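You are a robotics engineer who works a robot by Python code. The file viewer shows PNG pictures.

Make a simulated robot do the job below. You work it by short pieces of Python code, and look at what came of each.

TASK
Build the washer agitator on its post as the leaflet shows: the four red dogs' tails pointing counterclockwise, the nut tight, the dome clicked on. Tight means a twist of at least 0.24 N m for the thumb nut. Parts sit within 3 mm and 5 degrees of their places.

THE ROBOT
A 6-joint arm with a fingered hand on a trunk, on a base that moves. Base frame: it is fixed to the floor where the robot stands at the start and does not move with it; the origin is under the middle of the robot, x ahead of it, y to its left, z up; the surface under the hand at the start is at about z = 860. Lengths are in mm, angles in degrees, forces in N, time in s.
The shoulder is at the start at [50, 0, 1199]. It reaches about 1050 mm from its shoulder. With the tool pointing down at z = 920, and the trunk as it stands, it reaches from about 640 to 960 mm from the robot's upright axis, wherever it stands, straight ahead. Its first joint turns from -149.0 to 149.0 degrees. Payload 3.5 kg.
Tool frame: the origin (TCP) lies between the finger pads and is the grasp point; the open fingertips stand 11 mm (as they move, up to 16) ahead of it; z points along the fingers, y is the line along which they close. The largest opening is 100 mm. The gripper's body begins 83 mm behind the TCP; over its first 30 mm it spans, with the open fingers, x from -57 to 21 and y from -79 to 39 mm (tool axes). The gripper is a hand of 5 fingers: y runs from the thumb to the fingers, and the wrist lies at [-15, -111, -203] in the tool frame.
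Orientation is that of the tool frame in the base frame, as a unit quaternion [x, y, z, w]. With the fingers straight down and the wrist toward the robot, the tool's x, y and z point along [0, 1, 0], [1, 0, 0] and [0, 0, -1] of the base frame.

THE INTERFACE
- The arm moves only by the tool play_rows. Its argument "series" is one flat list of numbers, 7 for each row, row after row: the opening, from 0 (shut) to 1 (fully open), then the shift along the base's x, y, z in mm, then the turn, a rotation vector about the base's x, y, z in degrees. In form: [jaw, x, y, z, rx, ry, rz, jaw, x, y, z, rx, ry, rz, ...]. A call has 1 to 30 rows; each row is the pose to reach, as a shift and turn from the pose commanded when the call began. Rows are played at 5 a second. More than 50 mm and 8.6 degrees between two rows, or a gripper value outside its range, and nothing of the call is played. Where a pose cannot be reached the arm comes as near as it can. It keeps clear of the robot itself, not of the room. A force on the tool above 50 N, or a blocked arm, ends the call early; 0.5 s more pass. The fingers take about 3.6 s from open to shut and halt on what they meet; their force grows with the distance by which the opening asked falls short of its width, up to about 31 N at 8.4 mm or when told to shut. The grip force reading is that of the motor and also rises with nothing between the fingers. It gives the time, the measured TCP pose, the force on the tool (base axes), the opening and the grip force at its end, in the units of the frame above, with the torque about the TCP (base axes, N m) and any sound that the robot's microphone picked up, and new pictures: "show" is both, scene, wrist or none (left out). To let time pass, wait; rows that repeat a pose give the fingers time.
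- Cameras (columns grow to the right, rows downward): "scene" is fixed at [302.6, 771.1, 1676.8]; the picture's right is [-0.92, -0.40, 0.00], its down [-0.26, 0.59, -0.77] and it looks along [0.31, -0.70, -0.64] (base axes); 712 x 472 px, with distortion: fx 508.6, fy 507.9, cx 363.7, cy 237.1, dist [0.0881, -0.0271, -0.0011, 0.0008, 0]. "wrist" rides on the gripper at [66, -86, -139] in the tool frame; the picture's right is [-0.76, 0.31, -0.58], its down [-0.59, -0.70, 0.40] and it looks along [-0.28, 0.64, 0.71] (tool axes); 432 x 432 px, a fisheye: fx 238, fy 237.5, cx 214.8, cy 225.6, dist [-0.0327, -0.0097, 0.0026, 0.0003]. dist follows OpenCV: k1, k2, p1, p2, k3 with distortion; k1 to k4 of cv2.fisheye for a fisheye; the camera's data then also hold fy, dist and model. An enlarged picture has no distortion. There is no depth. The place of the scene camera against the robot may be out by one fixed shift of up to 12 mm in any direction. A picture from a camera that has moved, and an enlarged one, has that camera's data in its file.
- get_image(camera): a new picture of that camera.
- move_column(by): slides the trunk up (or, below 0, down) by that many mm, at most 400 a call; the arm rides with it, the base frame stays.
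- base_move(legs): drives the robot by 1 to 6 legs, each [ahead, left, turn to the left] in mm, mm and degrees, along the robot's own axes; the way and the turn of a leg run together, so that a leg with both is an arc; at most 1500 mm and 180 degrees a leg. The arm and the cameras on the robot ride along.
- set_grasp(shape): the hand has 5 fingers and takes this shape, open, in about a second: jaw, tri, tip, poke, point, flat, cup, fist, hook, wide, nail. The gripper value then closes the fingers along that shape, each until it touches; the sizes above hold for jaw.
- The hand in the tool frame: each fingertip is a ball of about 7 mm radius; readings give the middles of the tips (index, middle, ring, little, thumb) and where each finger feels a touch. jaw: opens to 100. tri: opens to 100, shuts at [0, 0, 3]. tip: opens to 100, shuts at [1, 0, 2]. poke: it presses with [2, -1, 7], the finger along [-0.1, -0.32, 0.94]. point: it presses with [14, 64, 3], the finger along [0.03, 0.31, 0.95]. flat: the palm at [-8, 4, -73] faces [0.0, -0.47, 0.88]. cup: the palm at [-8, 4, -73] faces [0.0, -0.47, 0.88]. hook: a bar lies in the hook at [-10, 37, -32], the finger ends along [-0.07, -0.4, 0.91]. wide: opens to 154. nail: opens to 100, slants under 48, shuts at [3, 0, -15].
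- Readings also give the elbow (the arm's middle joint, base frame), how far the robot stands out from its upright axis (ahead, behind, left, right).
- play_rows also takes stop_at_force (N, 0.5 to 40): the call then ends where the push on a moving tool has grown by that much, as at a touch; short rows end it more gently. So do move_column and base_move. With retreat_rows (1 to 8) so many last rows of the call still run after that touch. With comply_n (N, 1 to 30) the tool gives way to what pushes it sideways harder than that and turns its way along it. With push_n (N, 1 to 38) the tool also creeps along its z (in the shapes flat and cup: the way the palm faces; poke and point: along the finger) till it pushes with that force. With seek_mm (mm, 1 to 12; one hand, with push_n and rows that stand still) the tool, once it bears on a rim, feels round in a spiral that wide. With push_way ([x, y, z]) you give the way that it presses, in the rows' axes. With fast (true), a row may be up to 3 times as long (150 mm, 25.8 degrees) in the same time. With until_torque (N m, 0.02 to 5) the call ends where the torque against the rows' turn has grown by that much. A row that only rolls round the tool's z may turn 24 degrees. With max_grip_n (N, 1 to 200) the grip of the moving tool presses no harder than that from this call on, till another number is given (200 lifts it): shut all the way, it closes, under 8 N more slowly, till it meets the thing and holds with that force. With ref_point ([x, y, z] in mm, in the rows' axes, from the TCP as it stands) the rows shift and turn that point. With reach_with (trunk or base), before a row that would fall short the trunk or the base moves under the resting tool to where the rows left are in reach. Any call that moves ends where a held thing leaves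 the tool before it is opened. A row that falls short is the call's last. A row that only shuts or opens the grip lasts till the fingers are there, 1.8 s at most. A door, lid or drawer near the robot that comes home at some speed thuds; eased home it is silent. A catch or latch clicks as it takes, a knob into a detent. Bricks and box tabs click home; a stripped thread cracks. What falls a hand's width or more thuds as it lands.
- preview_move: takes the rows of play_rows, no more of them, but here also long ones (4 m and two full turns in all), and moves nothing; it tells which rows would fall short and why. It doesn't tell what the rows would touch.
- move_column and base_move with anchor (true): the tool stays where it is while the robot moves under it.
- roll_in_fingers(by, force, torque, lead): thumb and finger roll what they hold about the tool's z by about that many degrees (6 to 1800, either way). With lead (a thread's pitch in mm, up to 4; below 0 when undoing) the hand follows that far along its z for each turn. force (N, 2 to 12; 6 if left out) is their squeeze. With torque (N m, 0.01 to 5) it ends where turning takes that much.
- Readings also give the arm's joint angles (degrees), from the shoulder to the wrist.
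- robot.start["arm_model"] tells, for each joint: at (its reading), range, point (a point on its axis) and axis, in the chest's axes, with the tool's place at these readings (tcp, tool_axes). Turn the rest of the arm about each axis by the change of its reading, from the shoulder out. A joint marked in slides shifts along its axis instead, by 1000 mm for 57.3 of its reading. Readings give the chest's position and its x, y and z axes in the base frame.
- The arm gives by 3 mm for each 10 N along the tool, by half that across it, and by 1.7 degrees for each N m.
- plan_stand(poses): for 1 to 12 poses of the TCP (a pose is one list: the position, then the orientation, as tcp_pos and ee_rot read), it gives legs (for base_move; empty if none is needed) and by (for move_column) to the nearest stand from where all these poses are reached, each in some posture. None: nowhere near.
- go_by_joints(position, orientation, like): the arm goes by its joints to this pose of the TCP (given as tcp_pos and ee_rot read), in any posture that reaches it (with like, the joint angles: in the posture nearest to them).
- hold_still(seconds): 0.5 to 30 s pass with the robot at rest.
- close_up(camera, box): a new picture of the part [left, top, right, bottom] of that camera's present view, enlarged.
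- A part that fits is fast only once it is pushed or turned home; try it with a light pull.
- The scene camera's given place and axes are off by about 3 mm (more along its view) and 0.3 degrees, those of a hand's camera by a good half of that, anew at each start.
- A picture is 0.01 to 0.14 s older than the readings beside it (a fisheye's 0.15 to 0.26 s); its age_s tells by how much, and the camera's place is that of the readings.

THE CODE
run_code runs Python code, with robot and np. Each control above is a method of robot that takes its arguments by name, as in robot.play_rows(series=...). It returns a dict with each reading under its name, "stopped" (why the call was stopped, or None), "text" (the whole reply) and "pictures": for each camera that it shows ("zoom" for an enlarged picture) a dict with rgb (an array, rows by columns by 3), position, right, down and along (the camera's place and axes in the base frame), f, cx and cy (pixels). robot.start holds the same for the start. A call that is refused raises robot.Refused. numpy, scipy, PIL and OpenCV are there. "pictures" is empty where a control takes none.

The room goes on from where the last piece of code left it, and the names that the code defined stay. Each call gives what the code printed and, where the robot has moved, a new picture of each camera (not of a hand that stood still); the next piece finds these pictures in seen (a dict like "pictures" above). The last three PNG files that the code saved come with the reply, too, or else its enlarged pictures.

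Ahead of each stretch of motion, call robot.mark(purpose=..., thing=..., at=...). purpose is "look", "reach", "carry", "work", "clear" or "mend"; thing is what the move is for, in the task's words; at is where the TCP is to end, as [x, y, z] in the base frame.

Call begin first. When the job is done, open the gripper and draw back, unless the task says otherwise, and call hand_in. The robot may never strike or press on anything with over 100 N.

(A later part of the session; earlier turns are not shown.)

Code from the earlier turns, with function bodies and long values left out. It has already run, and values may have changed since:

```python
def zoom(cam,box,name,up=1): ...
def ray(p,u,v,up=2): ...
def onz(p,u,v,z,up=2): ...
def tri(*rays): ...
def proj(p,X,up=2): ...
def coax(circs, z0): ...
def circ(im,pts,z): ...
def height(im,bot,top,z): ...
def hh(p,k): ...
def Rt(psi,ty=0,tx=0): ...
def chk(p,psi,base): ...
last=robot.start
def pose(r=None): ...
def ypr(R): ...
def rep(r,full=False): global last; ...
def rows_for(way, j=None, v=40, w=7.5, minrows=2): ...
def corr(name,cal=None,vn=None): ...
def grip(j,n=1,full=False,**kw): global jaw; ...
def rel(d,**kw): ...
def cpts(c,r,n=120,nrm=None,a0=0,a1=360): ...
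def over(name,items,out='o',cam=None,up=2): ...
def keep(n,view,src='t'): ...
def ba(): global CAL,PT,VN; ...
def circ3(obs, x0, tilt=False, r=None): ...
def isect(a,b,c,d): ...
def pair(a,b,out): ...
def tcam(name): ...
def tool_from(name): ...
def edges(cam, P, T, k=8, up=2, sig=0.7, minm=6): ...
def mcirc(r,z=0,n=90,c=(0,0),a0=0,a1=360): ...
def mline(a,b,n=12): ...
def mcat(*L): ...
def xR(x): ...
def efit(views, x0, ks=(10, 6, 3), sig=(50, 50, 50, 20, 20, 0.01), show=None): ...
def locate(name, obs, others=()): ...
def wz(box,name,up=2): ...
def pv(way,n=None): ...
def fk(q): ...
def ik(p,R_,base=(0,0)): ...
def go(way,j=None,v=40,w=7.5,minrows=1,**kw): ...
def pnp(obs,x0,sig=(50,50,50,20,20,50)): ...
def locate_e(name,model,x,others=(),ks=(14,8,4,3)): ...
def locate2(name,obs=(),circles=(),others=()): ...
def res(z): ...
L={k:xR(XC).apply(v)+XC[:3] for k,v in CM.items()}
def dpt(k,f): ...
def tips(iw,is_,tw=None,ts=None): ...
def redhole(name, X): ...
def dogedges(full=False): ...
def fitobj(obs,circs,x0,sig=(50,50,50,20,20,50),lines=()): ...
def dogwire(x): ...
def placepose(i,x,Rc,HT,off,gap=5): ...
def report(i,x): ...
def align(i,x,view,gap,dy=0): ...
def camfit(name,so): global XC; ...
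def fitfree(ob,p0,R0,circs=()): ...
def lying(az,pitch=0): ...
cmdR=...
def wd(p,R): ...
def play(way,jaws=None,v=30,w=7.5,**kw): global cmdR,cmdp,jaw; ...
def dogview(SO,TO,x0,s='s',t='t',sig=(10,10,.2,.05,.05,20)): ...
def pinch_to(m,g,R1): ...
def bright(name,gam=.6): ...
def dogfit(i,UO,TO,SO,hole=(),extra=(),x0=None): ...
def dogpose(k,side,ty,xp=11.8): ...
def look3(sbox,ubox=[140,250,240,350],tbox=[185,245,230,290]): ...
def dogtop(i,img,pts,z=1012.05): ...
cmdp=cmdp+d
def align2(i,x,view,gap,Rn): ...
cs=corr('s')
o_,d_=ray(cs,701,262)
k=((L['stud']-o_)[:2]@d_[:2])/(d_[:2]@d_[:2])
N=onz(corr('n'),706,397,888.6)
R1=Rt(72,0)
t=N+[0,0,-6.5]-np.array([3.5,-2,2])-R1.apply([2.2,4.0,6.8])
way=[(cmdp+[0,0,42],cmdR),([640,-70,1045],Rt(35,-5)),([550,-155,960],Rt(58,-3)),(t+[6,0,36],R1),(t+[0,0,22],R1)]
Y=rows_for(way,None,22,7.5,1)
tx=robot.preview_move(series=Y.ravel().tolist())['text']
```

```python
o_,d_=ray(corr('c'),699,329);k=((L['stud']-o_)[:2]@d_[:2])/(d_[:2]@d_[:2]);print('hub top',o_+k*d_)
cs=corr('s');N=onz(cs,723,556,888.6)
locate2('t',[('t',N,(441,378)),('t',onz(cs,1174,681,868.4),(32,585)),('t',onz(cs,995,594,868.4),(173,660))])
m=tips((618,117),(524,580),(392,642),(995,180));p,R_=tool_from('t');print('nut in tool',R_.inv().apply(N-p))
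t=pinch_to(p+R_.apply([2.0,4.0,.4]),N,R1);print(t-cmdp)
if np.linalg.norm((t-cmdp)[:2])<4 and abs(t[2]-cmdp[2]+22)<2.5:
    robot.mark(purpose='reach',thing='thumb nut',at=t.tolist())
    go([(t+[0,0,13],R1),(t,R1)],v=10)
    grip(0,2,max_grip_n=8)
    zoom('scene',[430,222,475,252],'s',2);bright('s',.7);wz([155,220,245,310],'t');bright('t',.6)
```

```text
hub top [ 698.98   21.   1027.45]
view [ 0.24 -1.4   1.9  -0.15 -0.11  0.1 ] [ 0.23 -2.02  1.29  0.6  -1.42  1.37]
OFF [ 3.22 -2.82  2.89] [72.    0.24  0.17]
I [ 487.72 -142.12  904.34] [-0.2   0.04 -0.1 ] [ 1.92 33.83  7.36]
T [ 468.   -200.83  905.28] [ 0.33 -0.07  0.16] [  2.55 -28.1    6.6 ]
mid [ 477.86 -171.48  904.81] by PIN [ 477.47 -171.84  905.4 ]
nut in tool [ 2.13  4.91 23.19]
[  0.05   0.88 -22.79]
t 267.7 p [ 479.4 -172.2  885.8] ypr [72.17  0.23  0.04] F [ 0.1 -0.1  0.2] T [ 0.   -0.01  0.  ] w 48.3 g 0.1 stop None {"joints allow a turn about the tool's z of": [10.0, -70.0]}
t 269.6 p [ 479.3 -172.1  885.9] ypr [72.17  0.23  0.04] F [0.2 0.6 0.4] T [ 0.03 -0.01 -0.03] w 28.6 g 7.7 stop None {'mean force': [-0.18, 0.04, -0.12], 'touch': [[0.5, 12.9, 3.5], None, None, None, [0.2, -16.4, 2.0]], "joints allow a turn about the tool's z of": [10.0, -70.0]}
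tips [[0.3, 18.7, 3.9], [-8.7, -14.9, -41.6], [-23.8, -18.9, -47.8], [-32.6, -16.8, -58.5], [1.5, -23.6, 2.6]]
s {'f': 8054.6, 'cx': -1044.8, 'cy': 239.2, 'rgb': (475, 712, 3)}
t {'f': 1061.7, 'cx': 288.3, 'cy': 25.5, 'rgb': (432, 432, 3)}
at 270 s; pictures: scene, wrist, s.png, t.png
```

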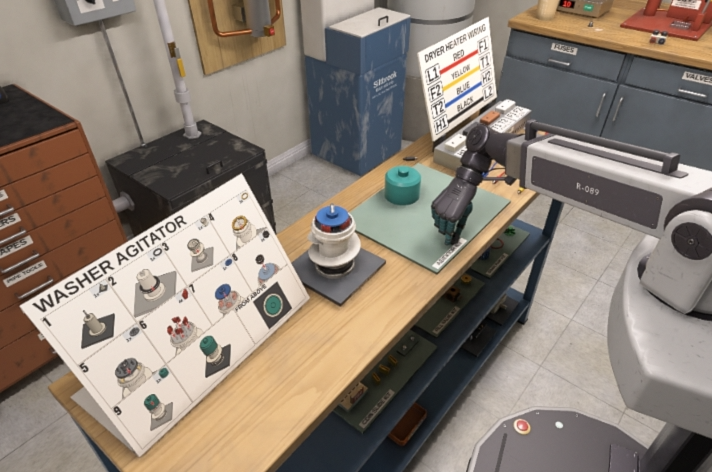

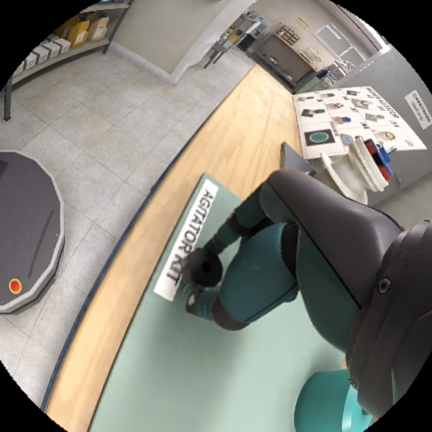

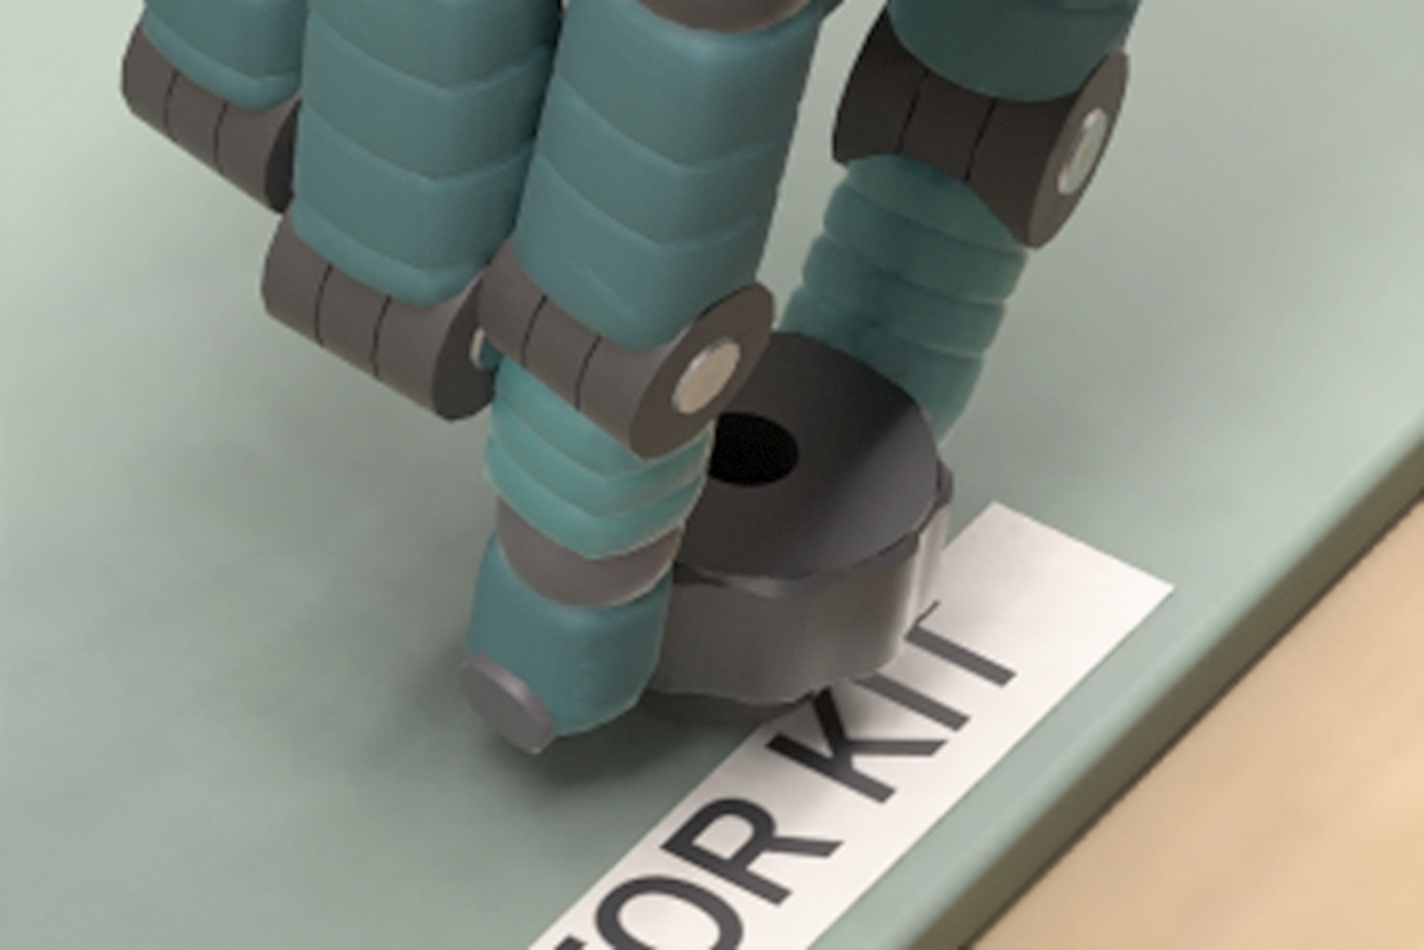

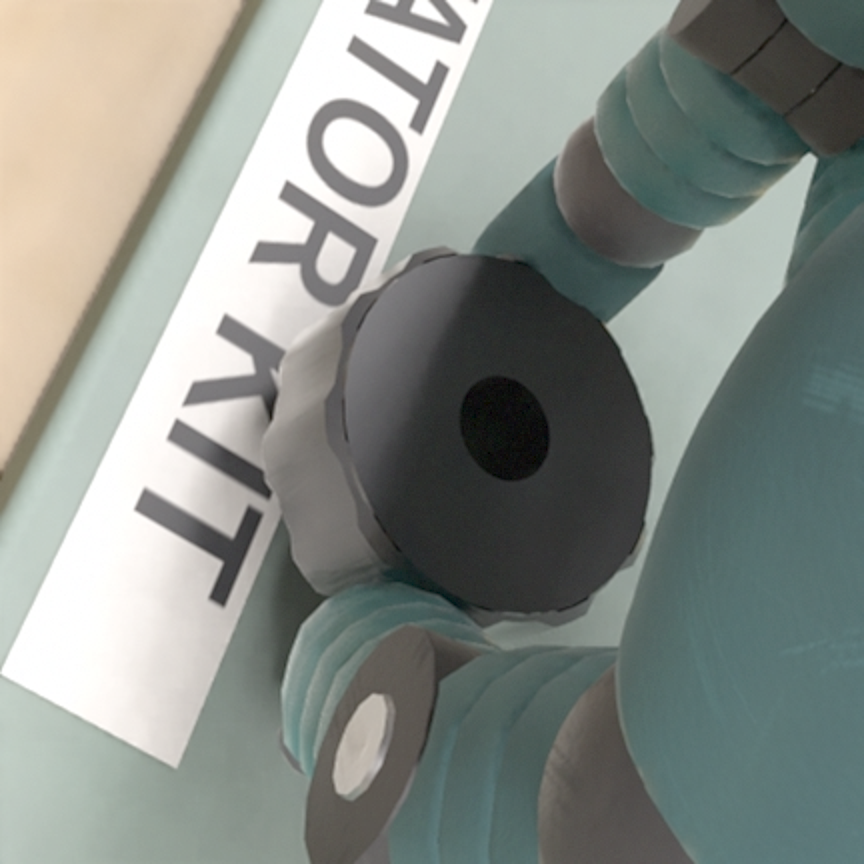

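```python
cs=corr('s');N=onz(cs,742,449,888.6)
locate2('t',[('t',N,(505,428)),('t',onz(cs,1174,588,868.4),(0,675)),('t',onz(cs,995,501,868.4),(177,769))])
p,R_=tool_from('t');HN=R_.inv().apply(N-p);print('HN',HN)
R2=Rt(22,0);t=L['stud']+[0,0,20.4+5]-np.array([.4,-1.5,1.])-R2.apply(HN);print(t)
way=[(cmdp+[3,0,30],cmdR),([550,-155,960],Rt(58,-3)),([640,-75,1055],Rt(33,-3)),(t+[-5,-9,14],R2),(t,R2)]
robot.mark(purpose='carry',thing='thumb nut',at=(t-[0,0,7]).tolist())
play(way,v=22);rep(robot.hold_still(seconds=.5));print(last['fingertips'])
zoom('scene',[310,186,355,216],'s',2);bright('s',.6);wz([125,220,235,330],'t');bright('t',.6)
```

```text
view [ 0.99 -0.62  0.36 -0.03 -0.03 -0.18] [-0.14  0.06  0.58 -1.78 -0.39  1.83]
HN [ 4.35  0.55 -1.81]
[ 699.36   18.07 1069.67]
t 274.1 p [ 699.9   19.  1068.8] ypr [22.27  0.06  0.32] F [ 0.  -0.5  0.3] T [ 0.    0.02 -0.01] w 28.2 g 8.2 stop None {'touch': [[1.0, 13.1, 3.7], None, None, None, [-0.1, -16.2, 2.0]], "joints allow a turn about the tool's z of": [130.0, -40.0]}
t 274.6 p [ 700.    19.3 1068.5] ypr [22.27  0.13  0.22] F [ 0.3  0.3 -0.5] T [-0.01  0.01  0.  ] w 28.2 g 8.3 stop None {'mean force': [0.27, -0.12, -0.32], 'touch': [[1.4, 13.1, 4.4], None, None, None, [-0.4, -16.7, 1.4]]}
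[[0.3, 18.7, 3.9], [-8.5, -16.2, -48.1], [-23.2, -19.6, -54.8], [-31.9, -16.4, -63.1], [1.5, -23.6, 2.6]]
s {'f': 8033.3, 'cx': 848.1, 'cy': 807.3, 'rgb': (475, 712, 3)}
t {'f': 816.1, 'cx': 354.9, 'cy': 20.1, 'rgb': (432, 432, 3)}
at 275 s; pictures: scene, wrist, s.png, t.png
```

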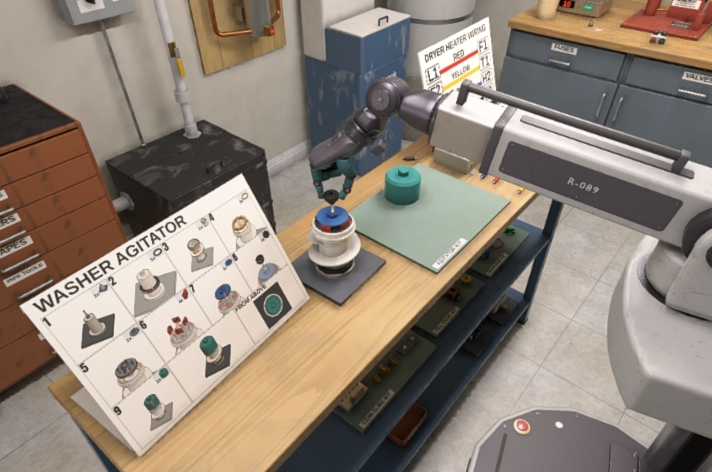

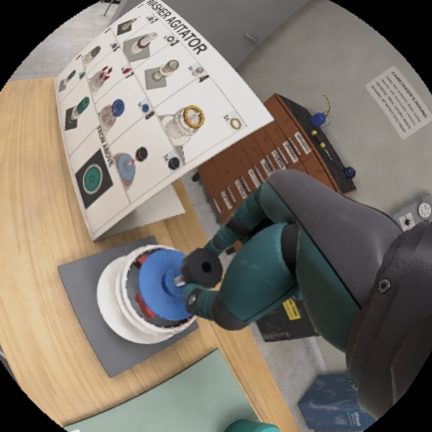

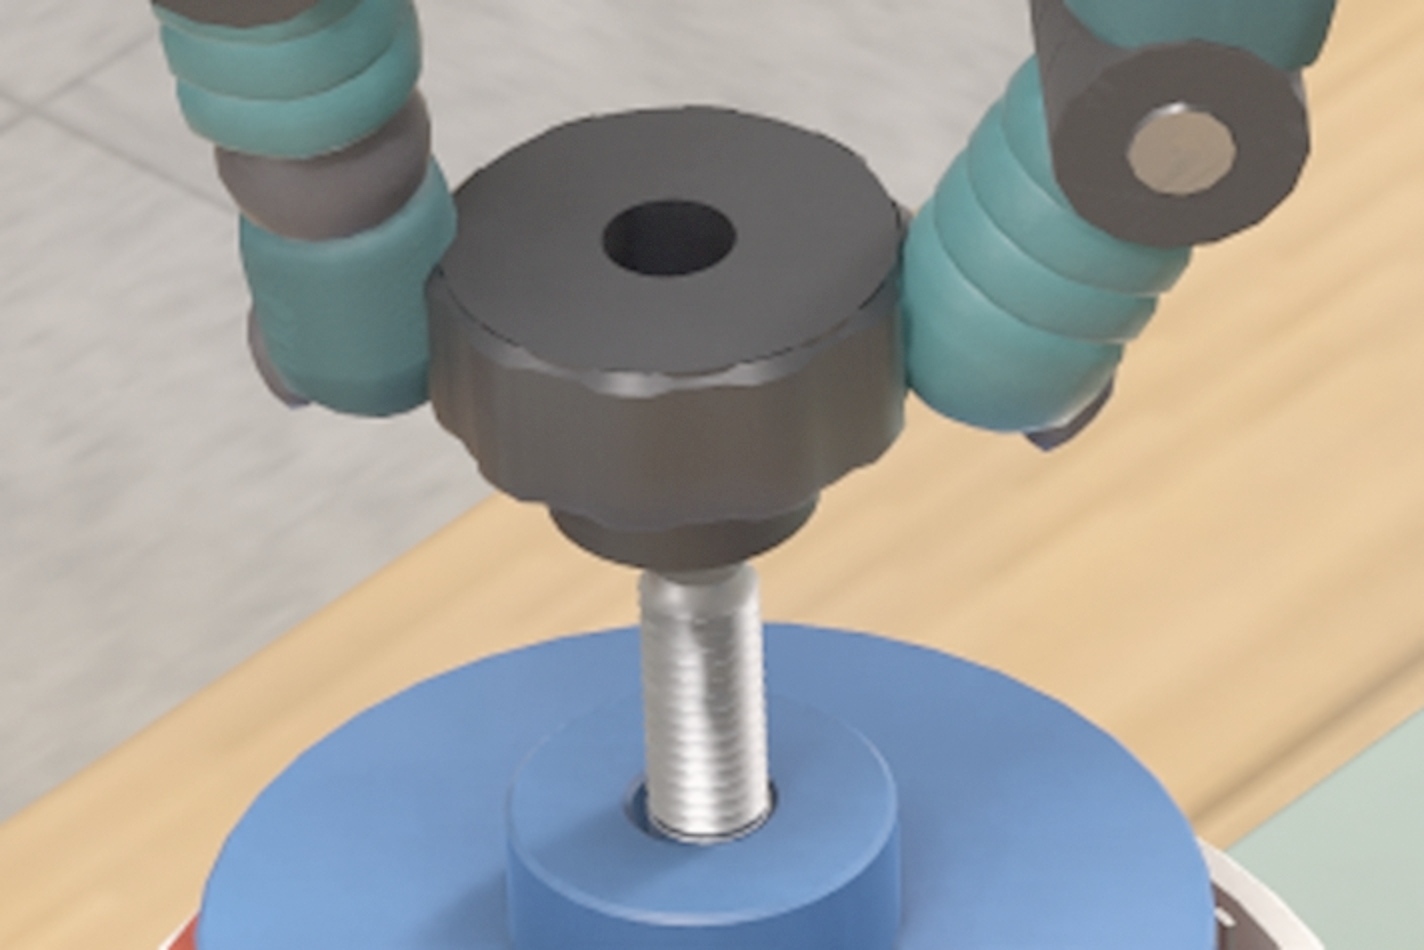

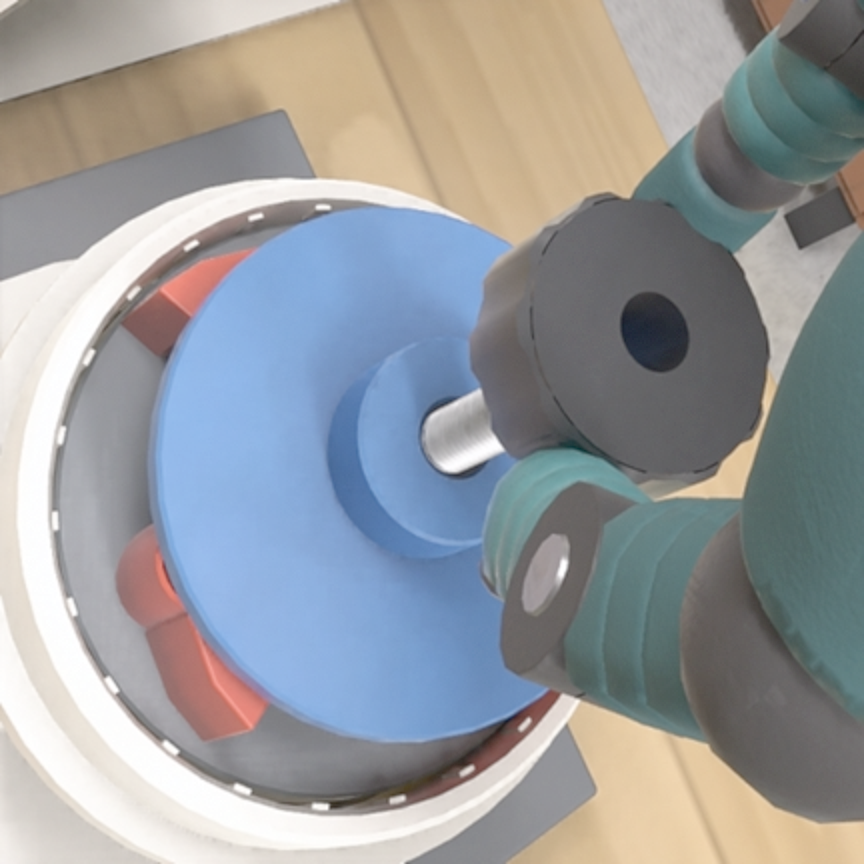

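```python
cc=corr('c');cs=corr('s');CV=np.array([698.98,21.0,1027.45])
T1=onz(cc,630,877,1012.1);T2=onz(cc,1259,541,1012.1)
locate2('t',[('t',T1,(160,288)),('t',T2,(252,731)),('t',CV,(455,437))],[('t',CV-[0,0,10.4],34,[(390,207),(300,225),(470,222),(420,741)])])
x=fitobj([('s',(0,0,0),(669,237)),('t',(0,0,0),(655,332))],[('s',(0,0,0),14.7,[(440,255),(480,325),(560,362),(680,374),(790,352),(870,298),(899,240),(800,129),(680,106),(560,125)]),('s',(0,0,-20),8.8,[(551,512),(590,552),(680,572),(770,553),(818,505)]),('t',(0,0,0),14.7,[(533,305),(548,380),(590,440),(650,472),(560,230),(735,440),(767,360)])],np.r_[L['stud']+[0,0,25],0,0,0],sig=(9,9,9,10,10,.1))
print('top',x[:3]-L['stud'],'bottom',x[:3]+xR(x).apply([0,0,-20])-L['stud']);p,R_=tool_from('t');print('HN',R_.inv().apply(x[:3]-p),'OFF',p-cmdp)
W_=[xR(x).apply(cpts((0,0,z),r,60))+x[:3] for z,r in((0,14.7),(0,4.25),(-20,8.8),(-13.5,15.8))]
over('s',W_,'o');over('t',W_,'o2')
```

```text
view [-0.3  -0.67  0.53 -0.13 -0.02  0.26] [-0.48  2.53  0.44 -0.37  0.43  0.24 -1.51 -1.82 -0.31  0.08]
fit [ 699.01   21.77 1073.22   -0.68    0.61   -0.  ] sd [0.06 0.09 0.09 0.19 0.19 0.1 ] 
res [-0.59  2.37 -1.72  0.28  0.58 -0.99  0.28 -0.54 -2.63 -1.01 -1.95  2.02 -1.3  -2.28 -0.71  0.23 -0.33 -2.38 -1.66  3.1   3.35  1.86  0.61  1.44
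  4.94 -0.52]
top [ 0.37  0.96 26.15] bottom [0.16 0.72 6.15]
HN [ 4.5   0.12 -1.99] OFF [ 1.24 -0.5   1.55]
at 275 s; pictures: o.png, o2.png
```

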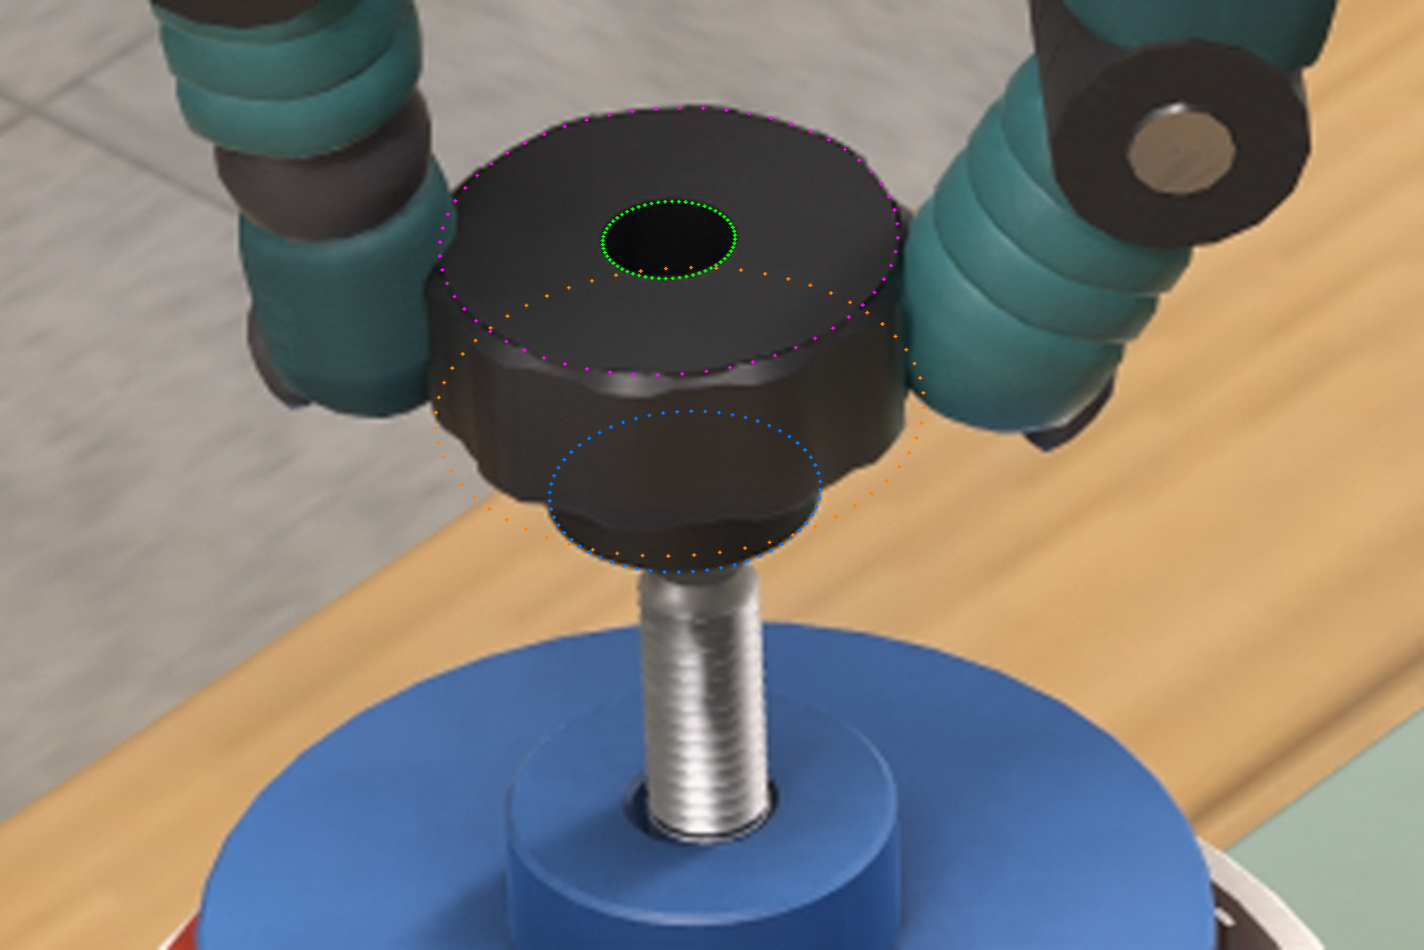

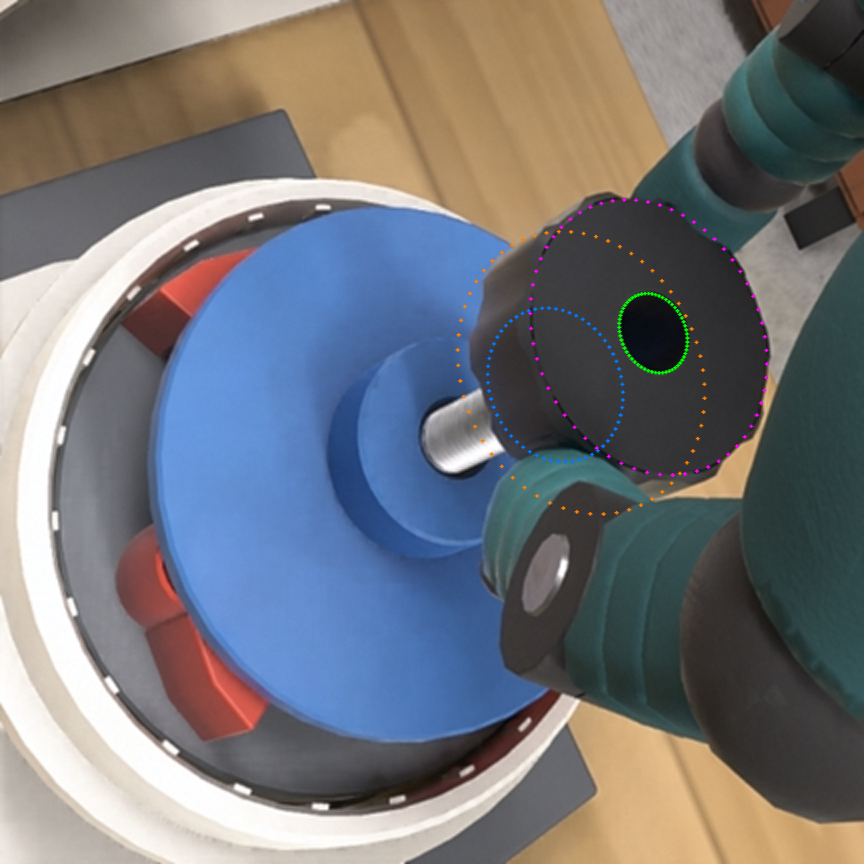

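```python
t0=cmdp.copy()
go([(cmdp+[-.3,-.75,-4],cmdR),(cmdp+[-.3,-.85,-25],cmdR)],v=1.6,stop_at_force=3);print(cmdp-t0,last['fingertips'])
zoom('scene',[310,190,355,220],'s',2);bright('s',.6);wz([135,220,245,330],'t');bright('t',.6)
```

```text
t 278.6 p [ 700.7   17.7 1048.1] ypr [22.27  0.13  0.22] F [1.4 1.7 0.3] T [ 0.04 -0.02  0.04] w 29.0 g 8.3 stop stopped in row 17: the force on the tool changed by as much as was asked; the commanded pose now lies on the row's line, as far along as the tool got {'touch': [[0.7, 13.2, 4.7], None, None, None, [0.4, -18.5, 2.0]], "joints allow a turn about the tool's z of": [140.0, -50.0], 'stopped in row 17': "the force on the tool changed by as much as was asked; the commanded pose now lies on the row's line, as far along as the tool got"}
[  1.34  -0.37 -21.57] [[0.3, 16.6, 4.1], [-7.7, -15.2, -49.5], [-22.0, -18.5, -55.3], [-31.9, -16.4, -63.1], [-0.6, -22.7, 2.6]]
s {'f': 8033.3, 'cx': 848.1, 'cy': 744.5, 'rgb': (475, 712, 3)}
t {'f': 827.6, 'cx': 315.7, 'cy': 20.4, 'rgb': (432, 432, 3)}
at 279 s; pictures: scene, wrist, s.png, t.png
```

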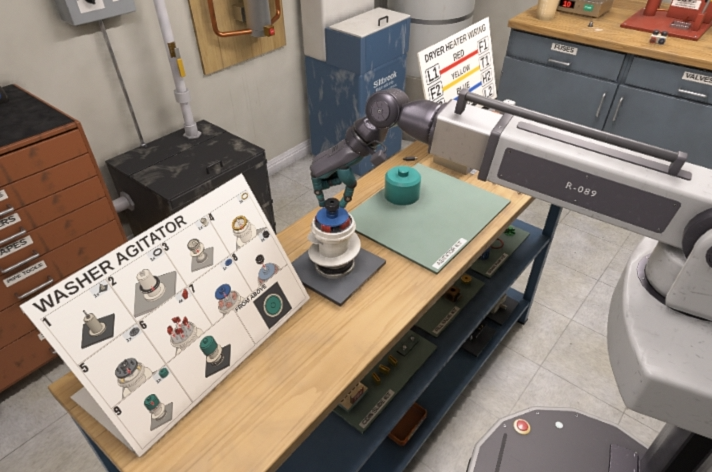

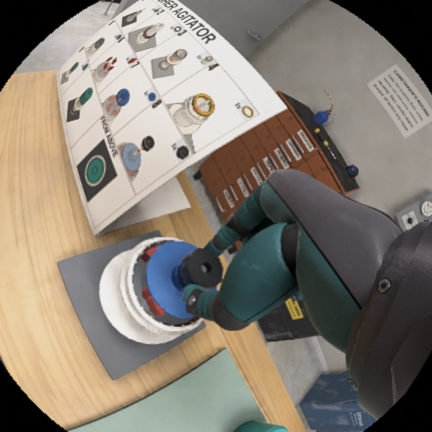

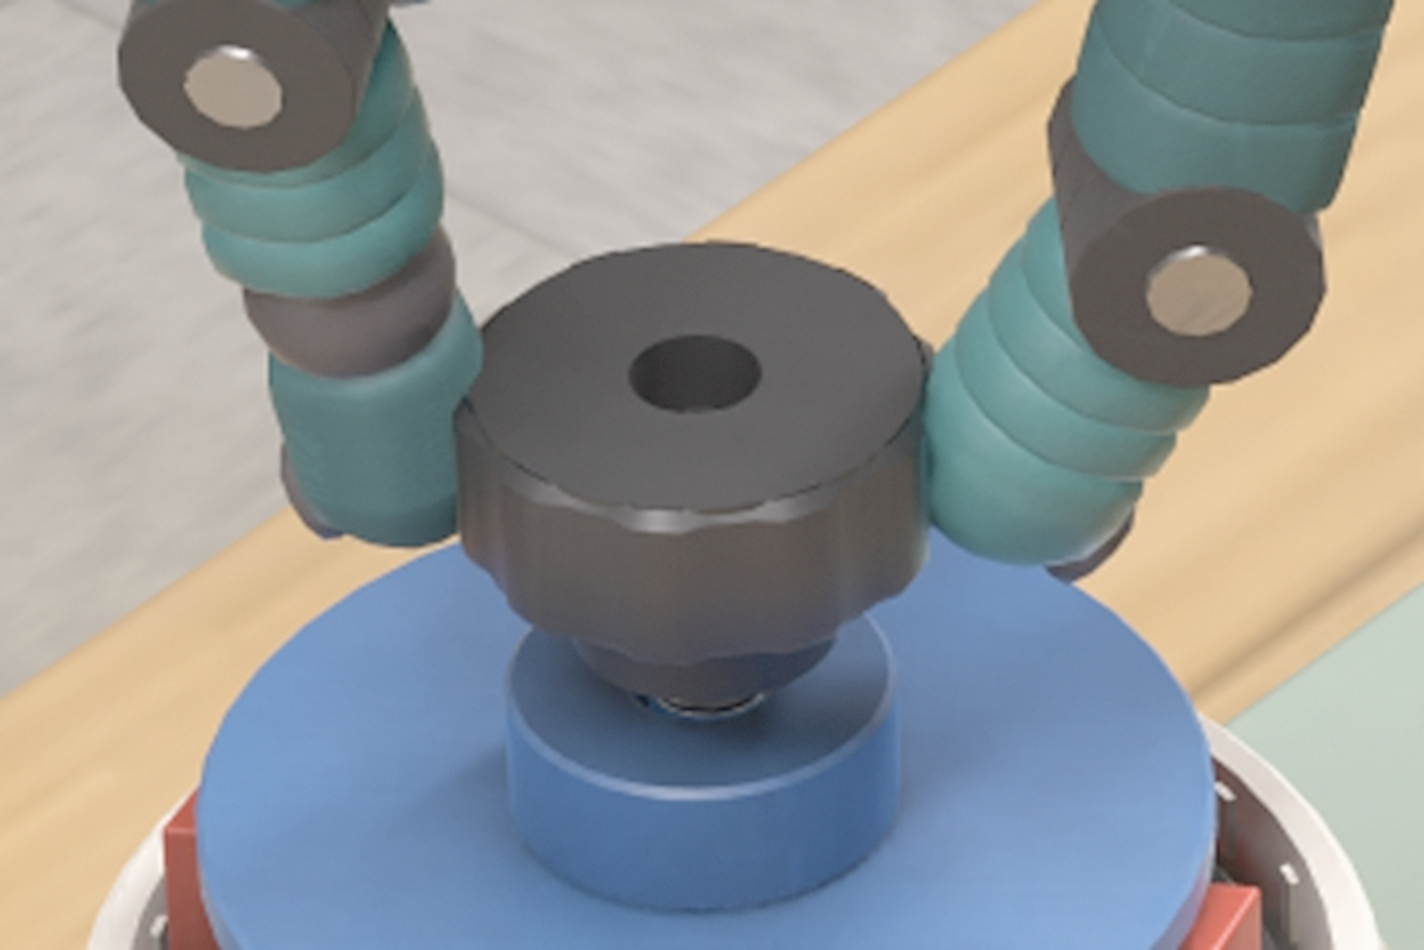

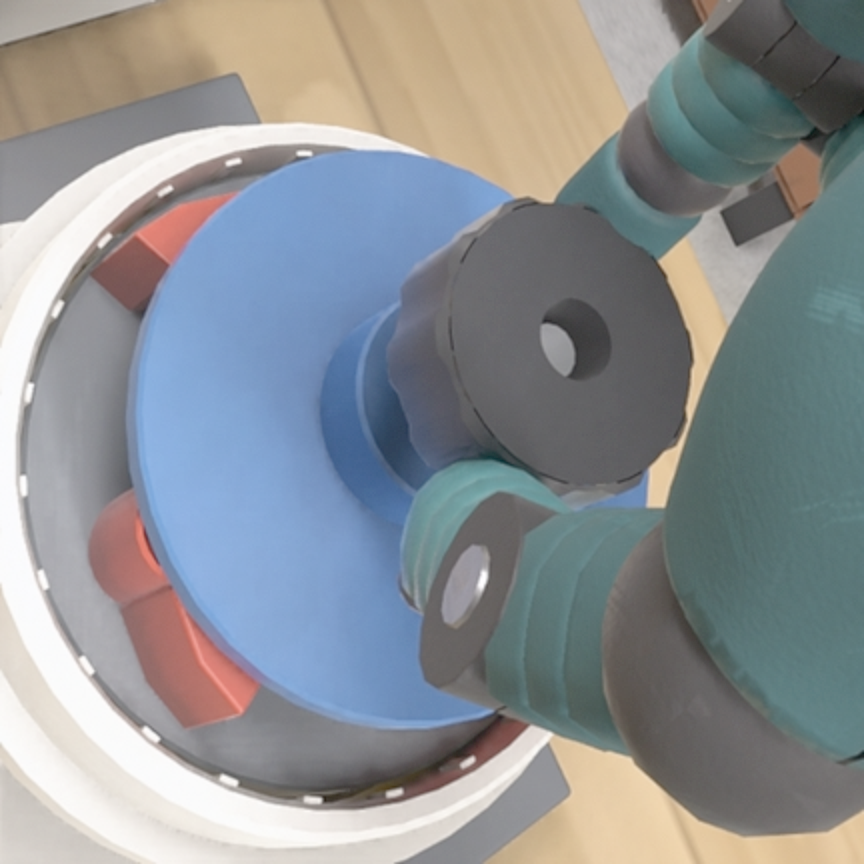

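```python
def nutz(img,q):
    o_,d_=ray(corr(img),*q);k=((L['stud']-o_)[:2]@d_[:2])/(d_[:2]@d_[:2]);P=o_+k*d_;print('nut top',P,'gap',round(P[2]-20-CV[2],2));return P
nutz('s',(695,373))
robot.mark(purpose='work',thing='thumb nut',at=(cmdp-[0,0,5]).tolist())
r=robot.roll_in_fingers(by=180,lead=1.25,torque=0.3);rep(r,True)
zoom('scene',[310,190,355,220],'s',2);bright('s',.6);wz([135,220,245,330],'t');bright('t',.6)
```

```text
nut top [ 698.41   20.69 1052.21] gap 4.76
t: 291.3
tcp_pos: [701.1, 17.6, 1047.6]
ee_rot: [0.558, 0.83, 0.0, -0.002]
ft_force: [-0.1, -0.7, 0.5]
torque: [0.02, -0.01, -0.02]
width: 35.2
grasp_force: 0.1
shape: tip
fingertips: [[7.4, 21.3, 4.0], [-8.8, -13.0, -37.7], [-22.9, -17.6, -44.6], [-33.5, -15.6, -54.7], [-6.5, -25.4, 2.9]]
joint angles: [4.1, 95.3, 0.0, 4.5, 17.6, -62.6, -29.8]
elbow: [506.0, -32.7, 1240.2]
trunk travel left (down, up): [-694.0, 16.0]
robot x, y, heading: [3.4, -0.9, 0.0]
stands out: [749.0, 313.0, 310.0, 310.0]
chest position: [0.3, 1.3, 1198.5]
chest axes: [[1.0, 0.0, 0.0006], [0.0, 1.0, -0.0006], [-0.0006, 0.0006, 1.0]]
fingers rolled: 179.0
strokes: 6
ypr [22.18  0.19  0.13]
s {'f': 8033.3, 'cx': 848.1, 'cy': 744.5, 'rgb': (475, 712, 3)}
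t {'f': 827.6, 'cx': 315.7, 'cy': 20.4, 'rgb': (432, 432, 3)}
at 291 s; pictures: scene, wrist, s.png, t.png
```

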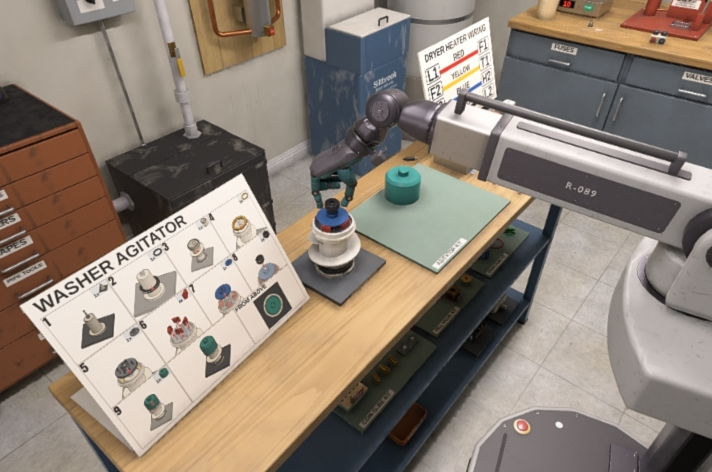

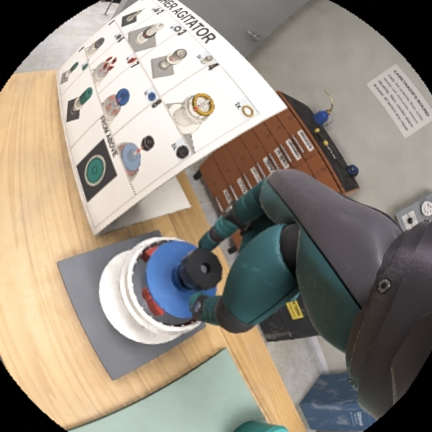

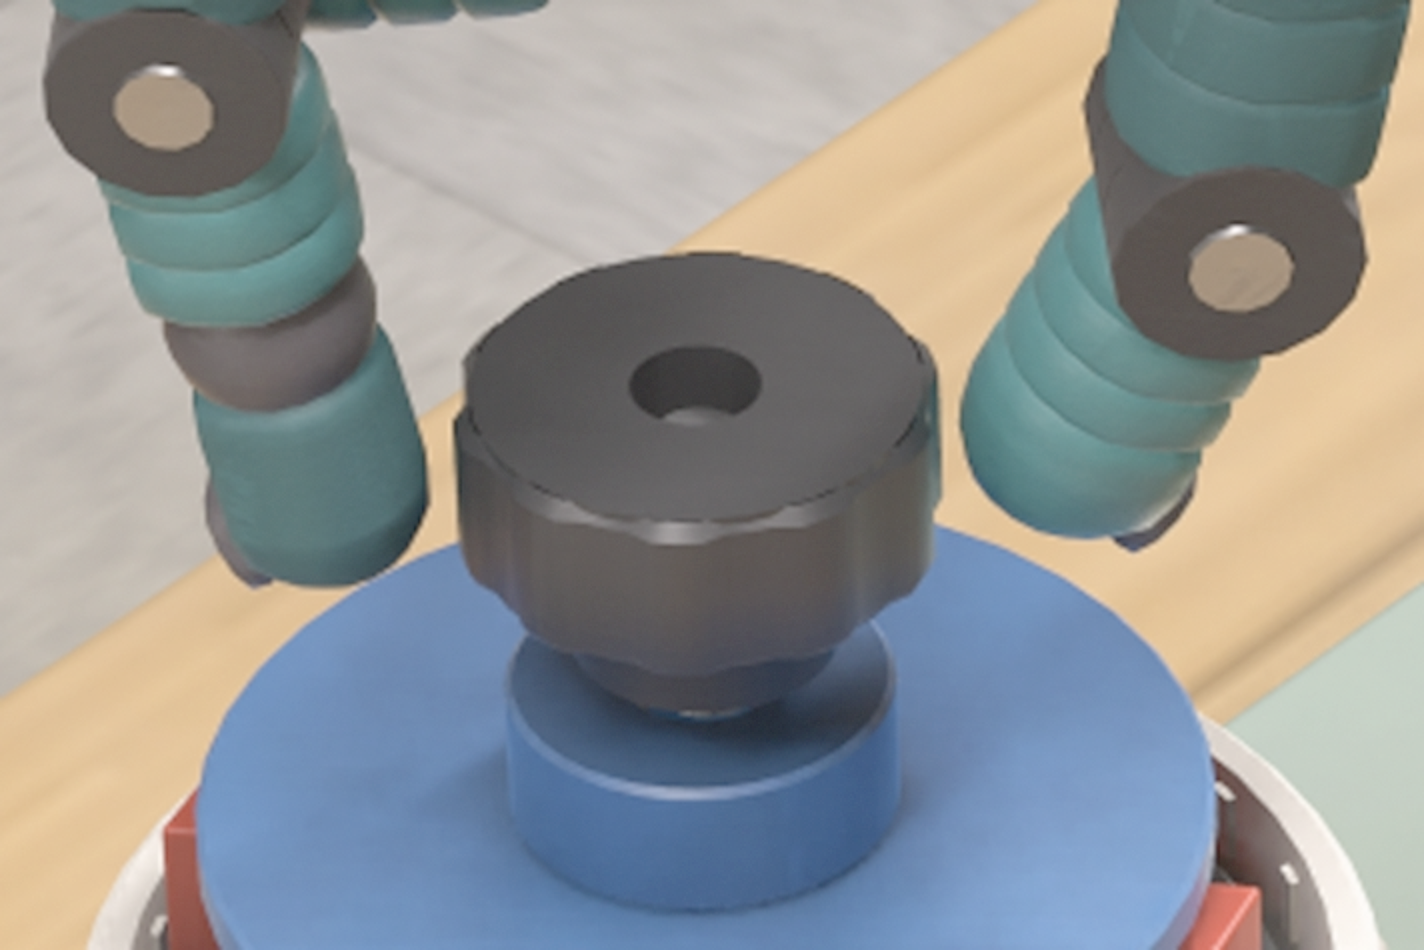

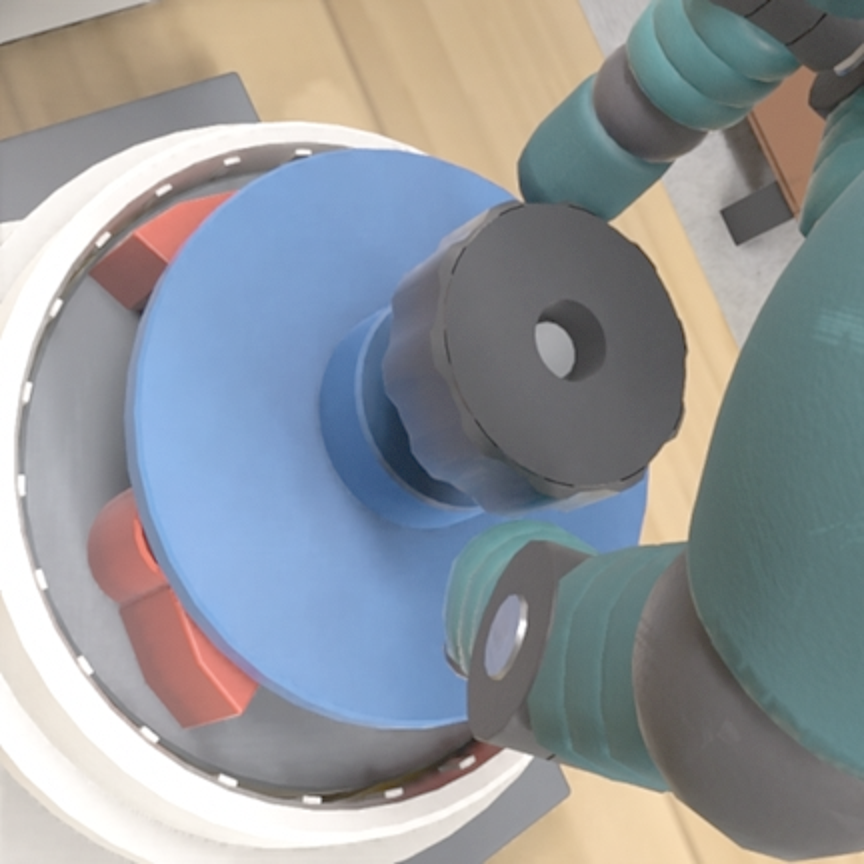

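```python
nutz('s',(695,384.5))
r=robot.roll_in_fingers(by=900,lead=1.6,torque=0.33);rep(r,True)
zoom('scene',[310,190,355,220],'s',2);bright('s',.6);wz([135,220,245,330],'t');bright('t',.6)
```

```text
nut top [ 698.44   20.71 1051.29] gap 3.84
t: 346.9
tcp_pos: [699.8, 17.9, 1042.6]
ee_rot: [0.558, 0.83, 0.0, -0.002]
ft_force: [-0.1, 0.5, -0.3]
mean force: [-0.09, -0.44, 0.03]
torque: [0.0, -0.02, -0.01]
width: 26.5
grasp_force: 0.1
shape: tip
fingertips: [[8.6, 20.6, 5.1], [-7.9, -13.0, -36.4], [-23.2, -18.4, -43.5], [-32.0, -16.1, -54.3], [-7.7, -24.6, 3.9]]
joint angles: [4.1, 94.9, 0.0, 4.5, 17.7, -62.2, -30.0]
elbow: [506.3, -34.0, 1238.5]
trunk travel left (down, up): [-694.0, 16.0]
robot x, y, heading: [3.4, -0.9, 0.0]
stands out: [749.0, 313.0, 310.0, 310.0]
chest position: [0.3, 1.3, 1198.5]
chest axes: [[1.0, -0.0001, 0.0006], [0.0001, 1.0, -0.0006], [-0.0006, 0.0006, 1.0]]
fingers rolled: 900.0
strokes: 27
ypr [22.18  0.19  0.13]
s {'f': 8033.3, 'cx': 848.1, 'cy': 744.5, 'rgb': (475, 712, 3)}
t {'f': 827.6, 'cx': 315.7, 'cy': 20.4, 'rgb': (432, 432, 3)}
at 347 s; pictures: scene, wrist, s.png, t.png
```

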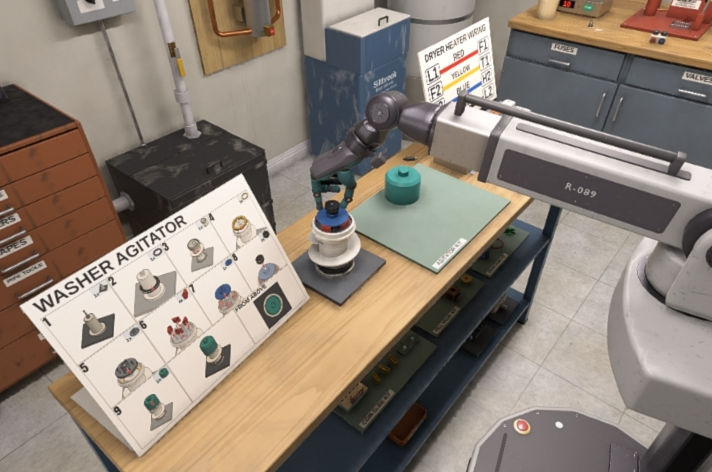

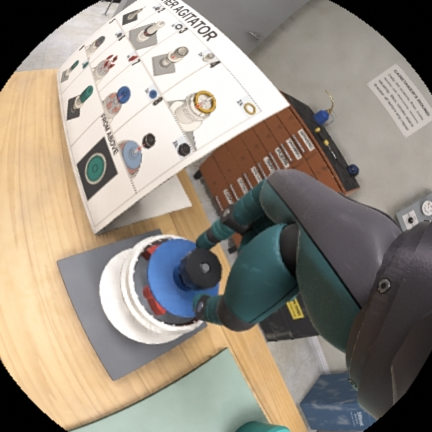

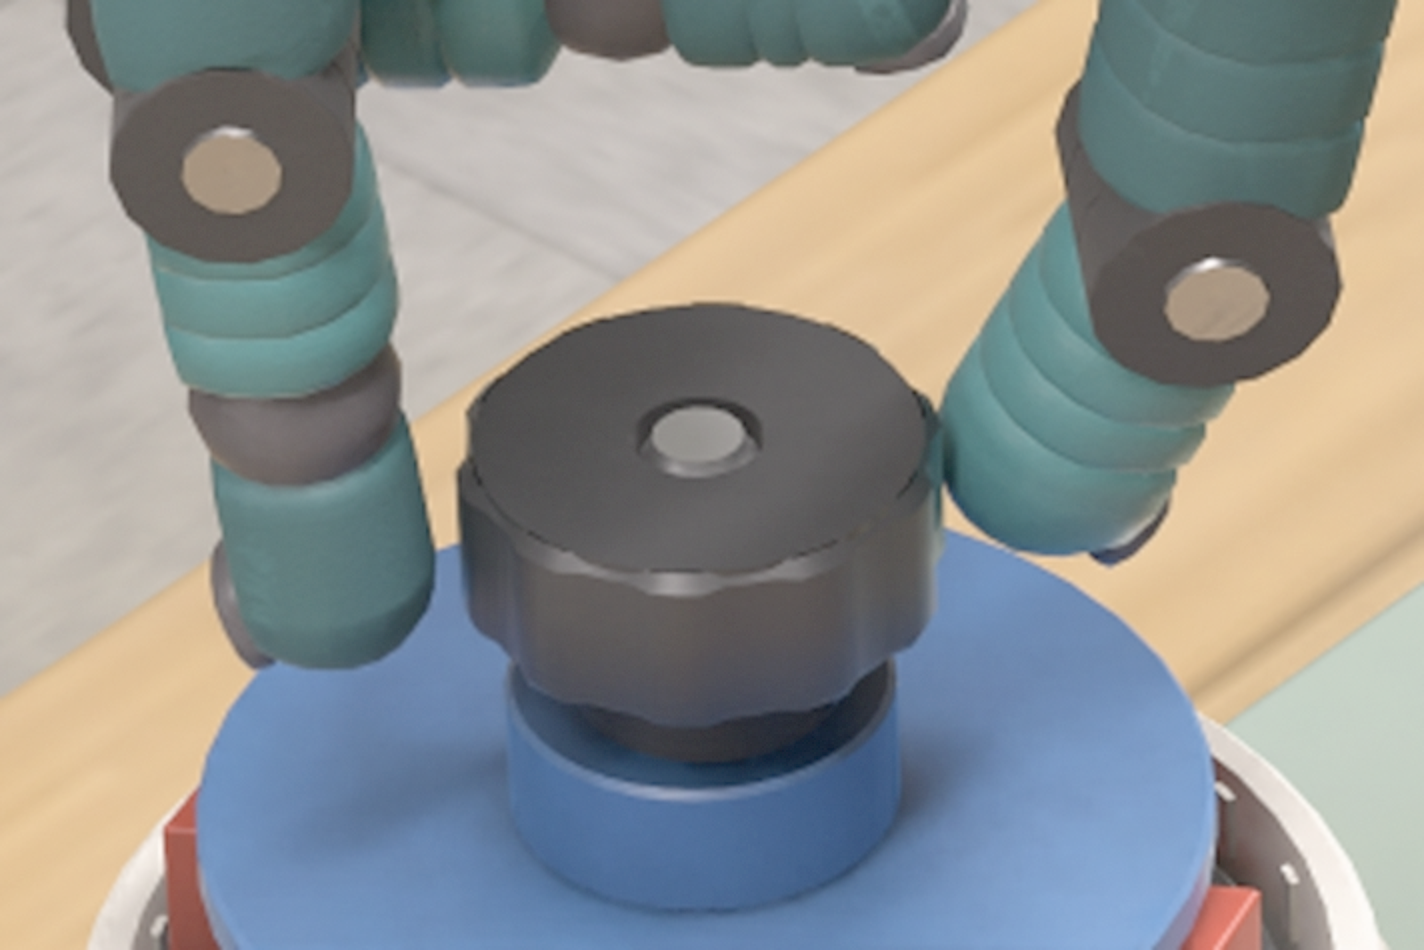

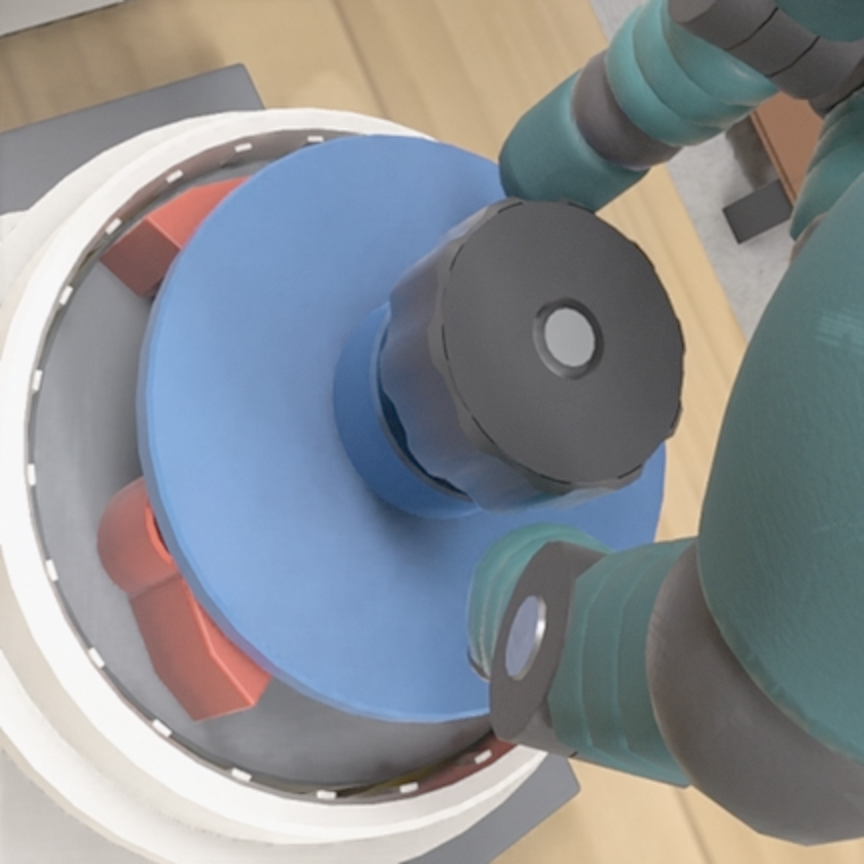

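```python
nutz('s',(698,436))
r=robot.roll_in_fingers(by=180,lead=1.5,torque=0.33,force=12);rep(r,True)
zoom('scene',[310,190,355,220],'s',2);bright('s',.6);wz([135,220,245,330],'t');bright('t',.6)
```

```text
nut top [ 698.4    20.69 1047.14] gap -0.31
t: 374.4
tcp_pos: [693.0, 16.1, 1042.2]
ee_rot: [0.573, 0.819, 0.003, -0.002]
ft_force: [0.2, 1.3, -0.9]
mean force: [-0.07, 0.63, 0.1]
torque: [0.01, 0.03, -0.01]
width: 35.4
grasp_force: 0.0
shape: tip
fingertips: [[-0.4, 27.2, 3.9], [-9.5, -11.9, -35.1], [-24.0, -17.2, -41.1], [-33.3, -15.5, -49.0], [0.0, -27.2, 2.8]]
joint angles: [4.1, 94.7, 0.0, 3.9, 16.8, -61.4, -27.7]
elbow: [495.8, -31.4, 1236.3]
trunk travel left (down, up): [-694.0, 16.0]
robot x, y, heading: [3.4, -0.9, 0.0]
stands out: [741.0, 313.0, 310.0, 310.0]
chest position: [0.3, 1.3, 1198.5]
chest axes: [[1.0, 0.0, 0.0006], [0.0, 1.0, -0.0006], [-0.0006, 0.0006, 1.0]]
fingers rolled: 180.0
strokes: 5
ypr [20.04  0.39 -0.15]
s {'f': 8033.3, 'cx': 848.1, 'cy': 744.5, 'rgb': (475, 712, 3)}
t {'f': 827.6, 'cx': 315.7, 'cy': 20.4, 'rgb': (432, 432, 3)}
at 374 s; pictures: scene, wrist, s.png, t.png
```

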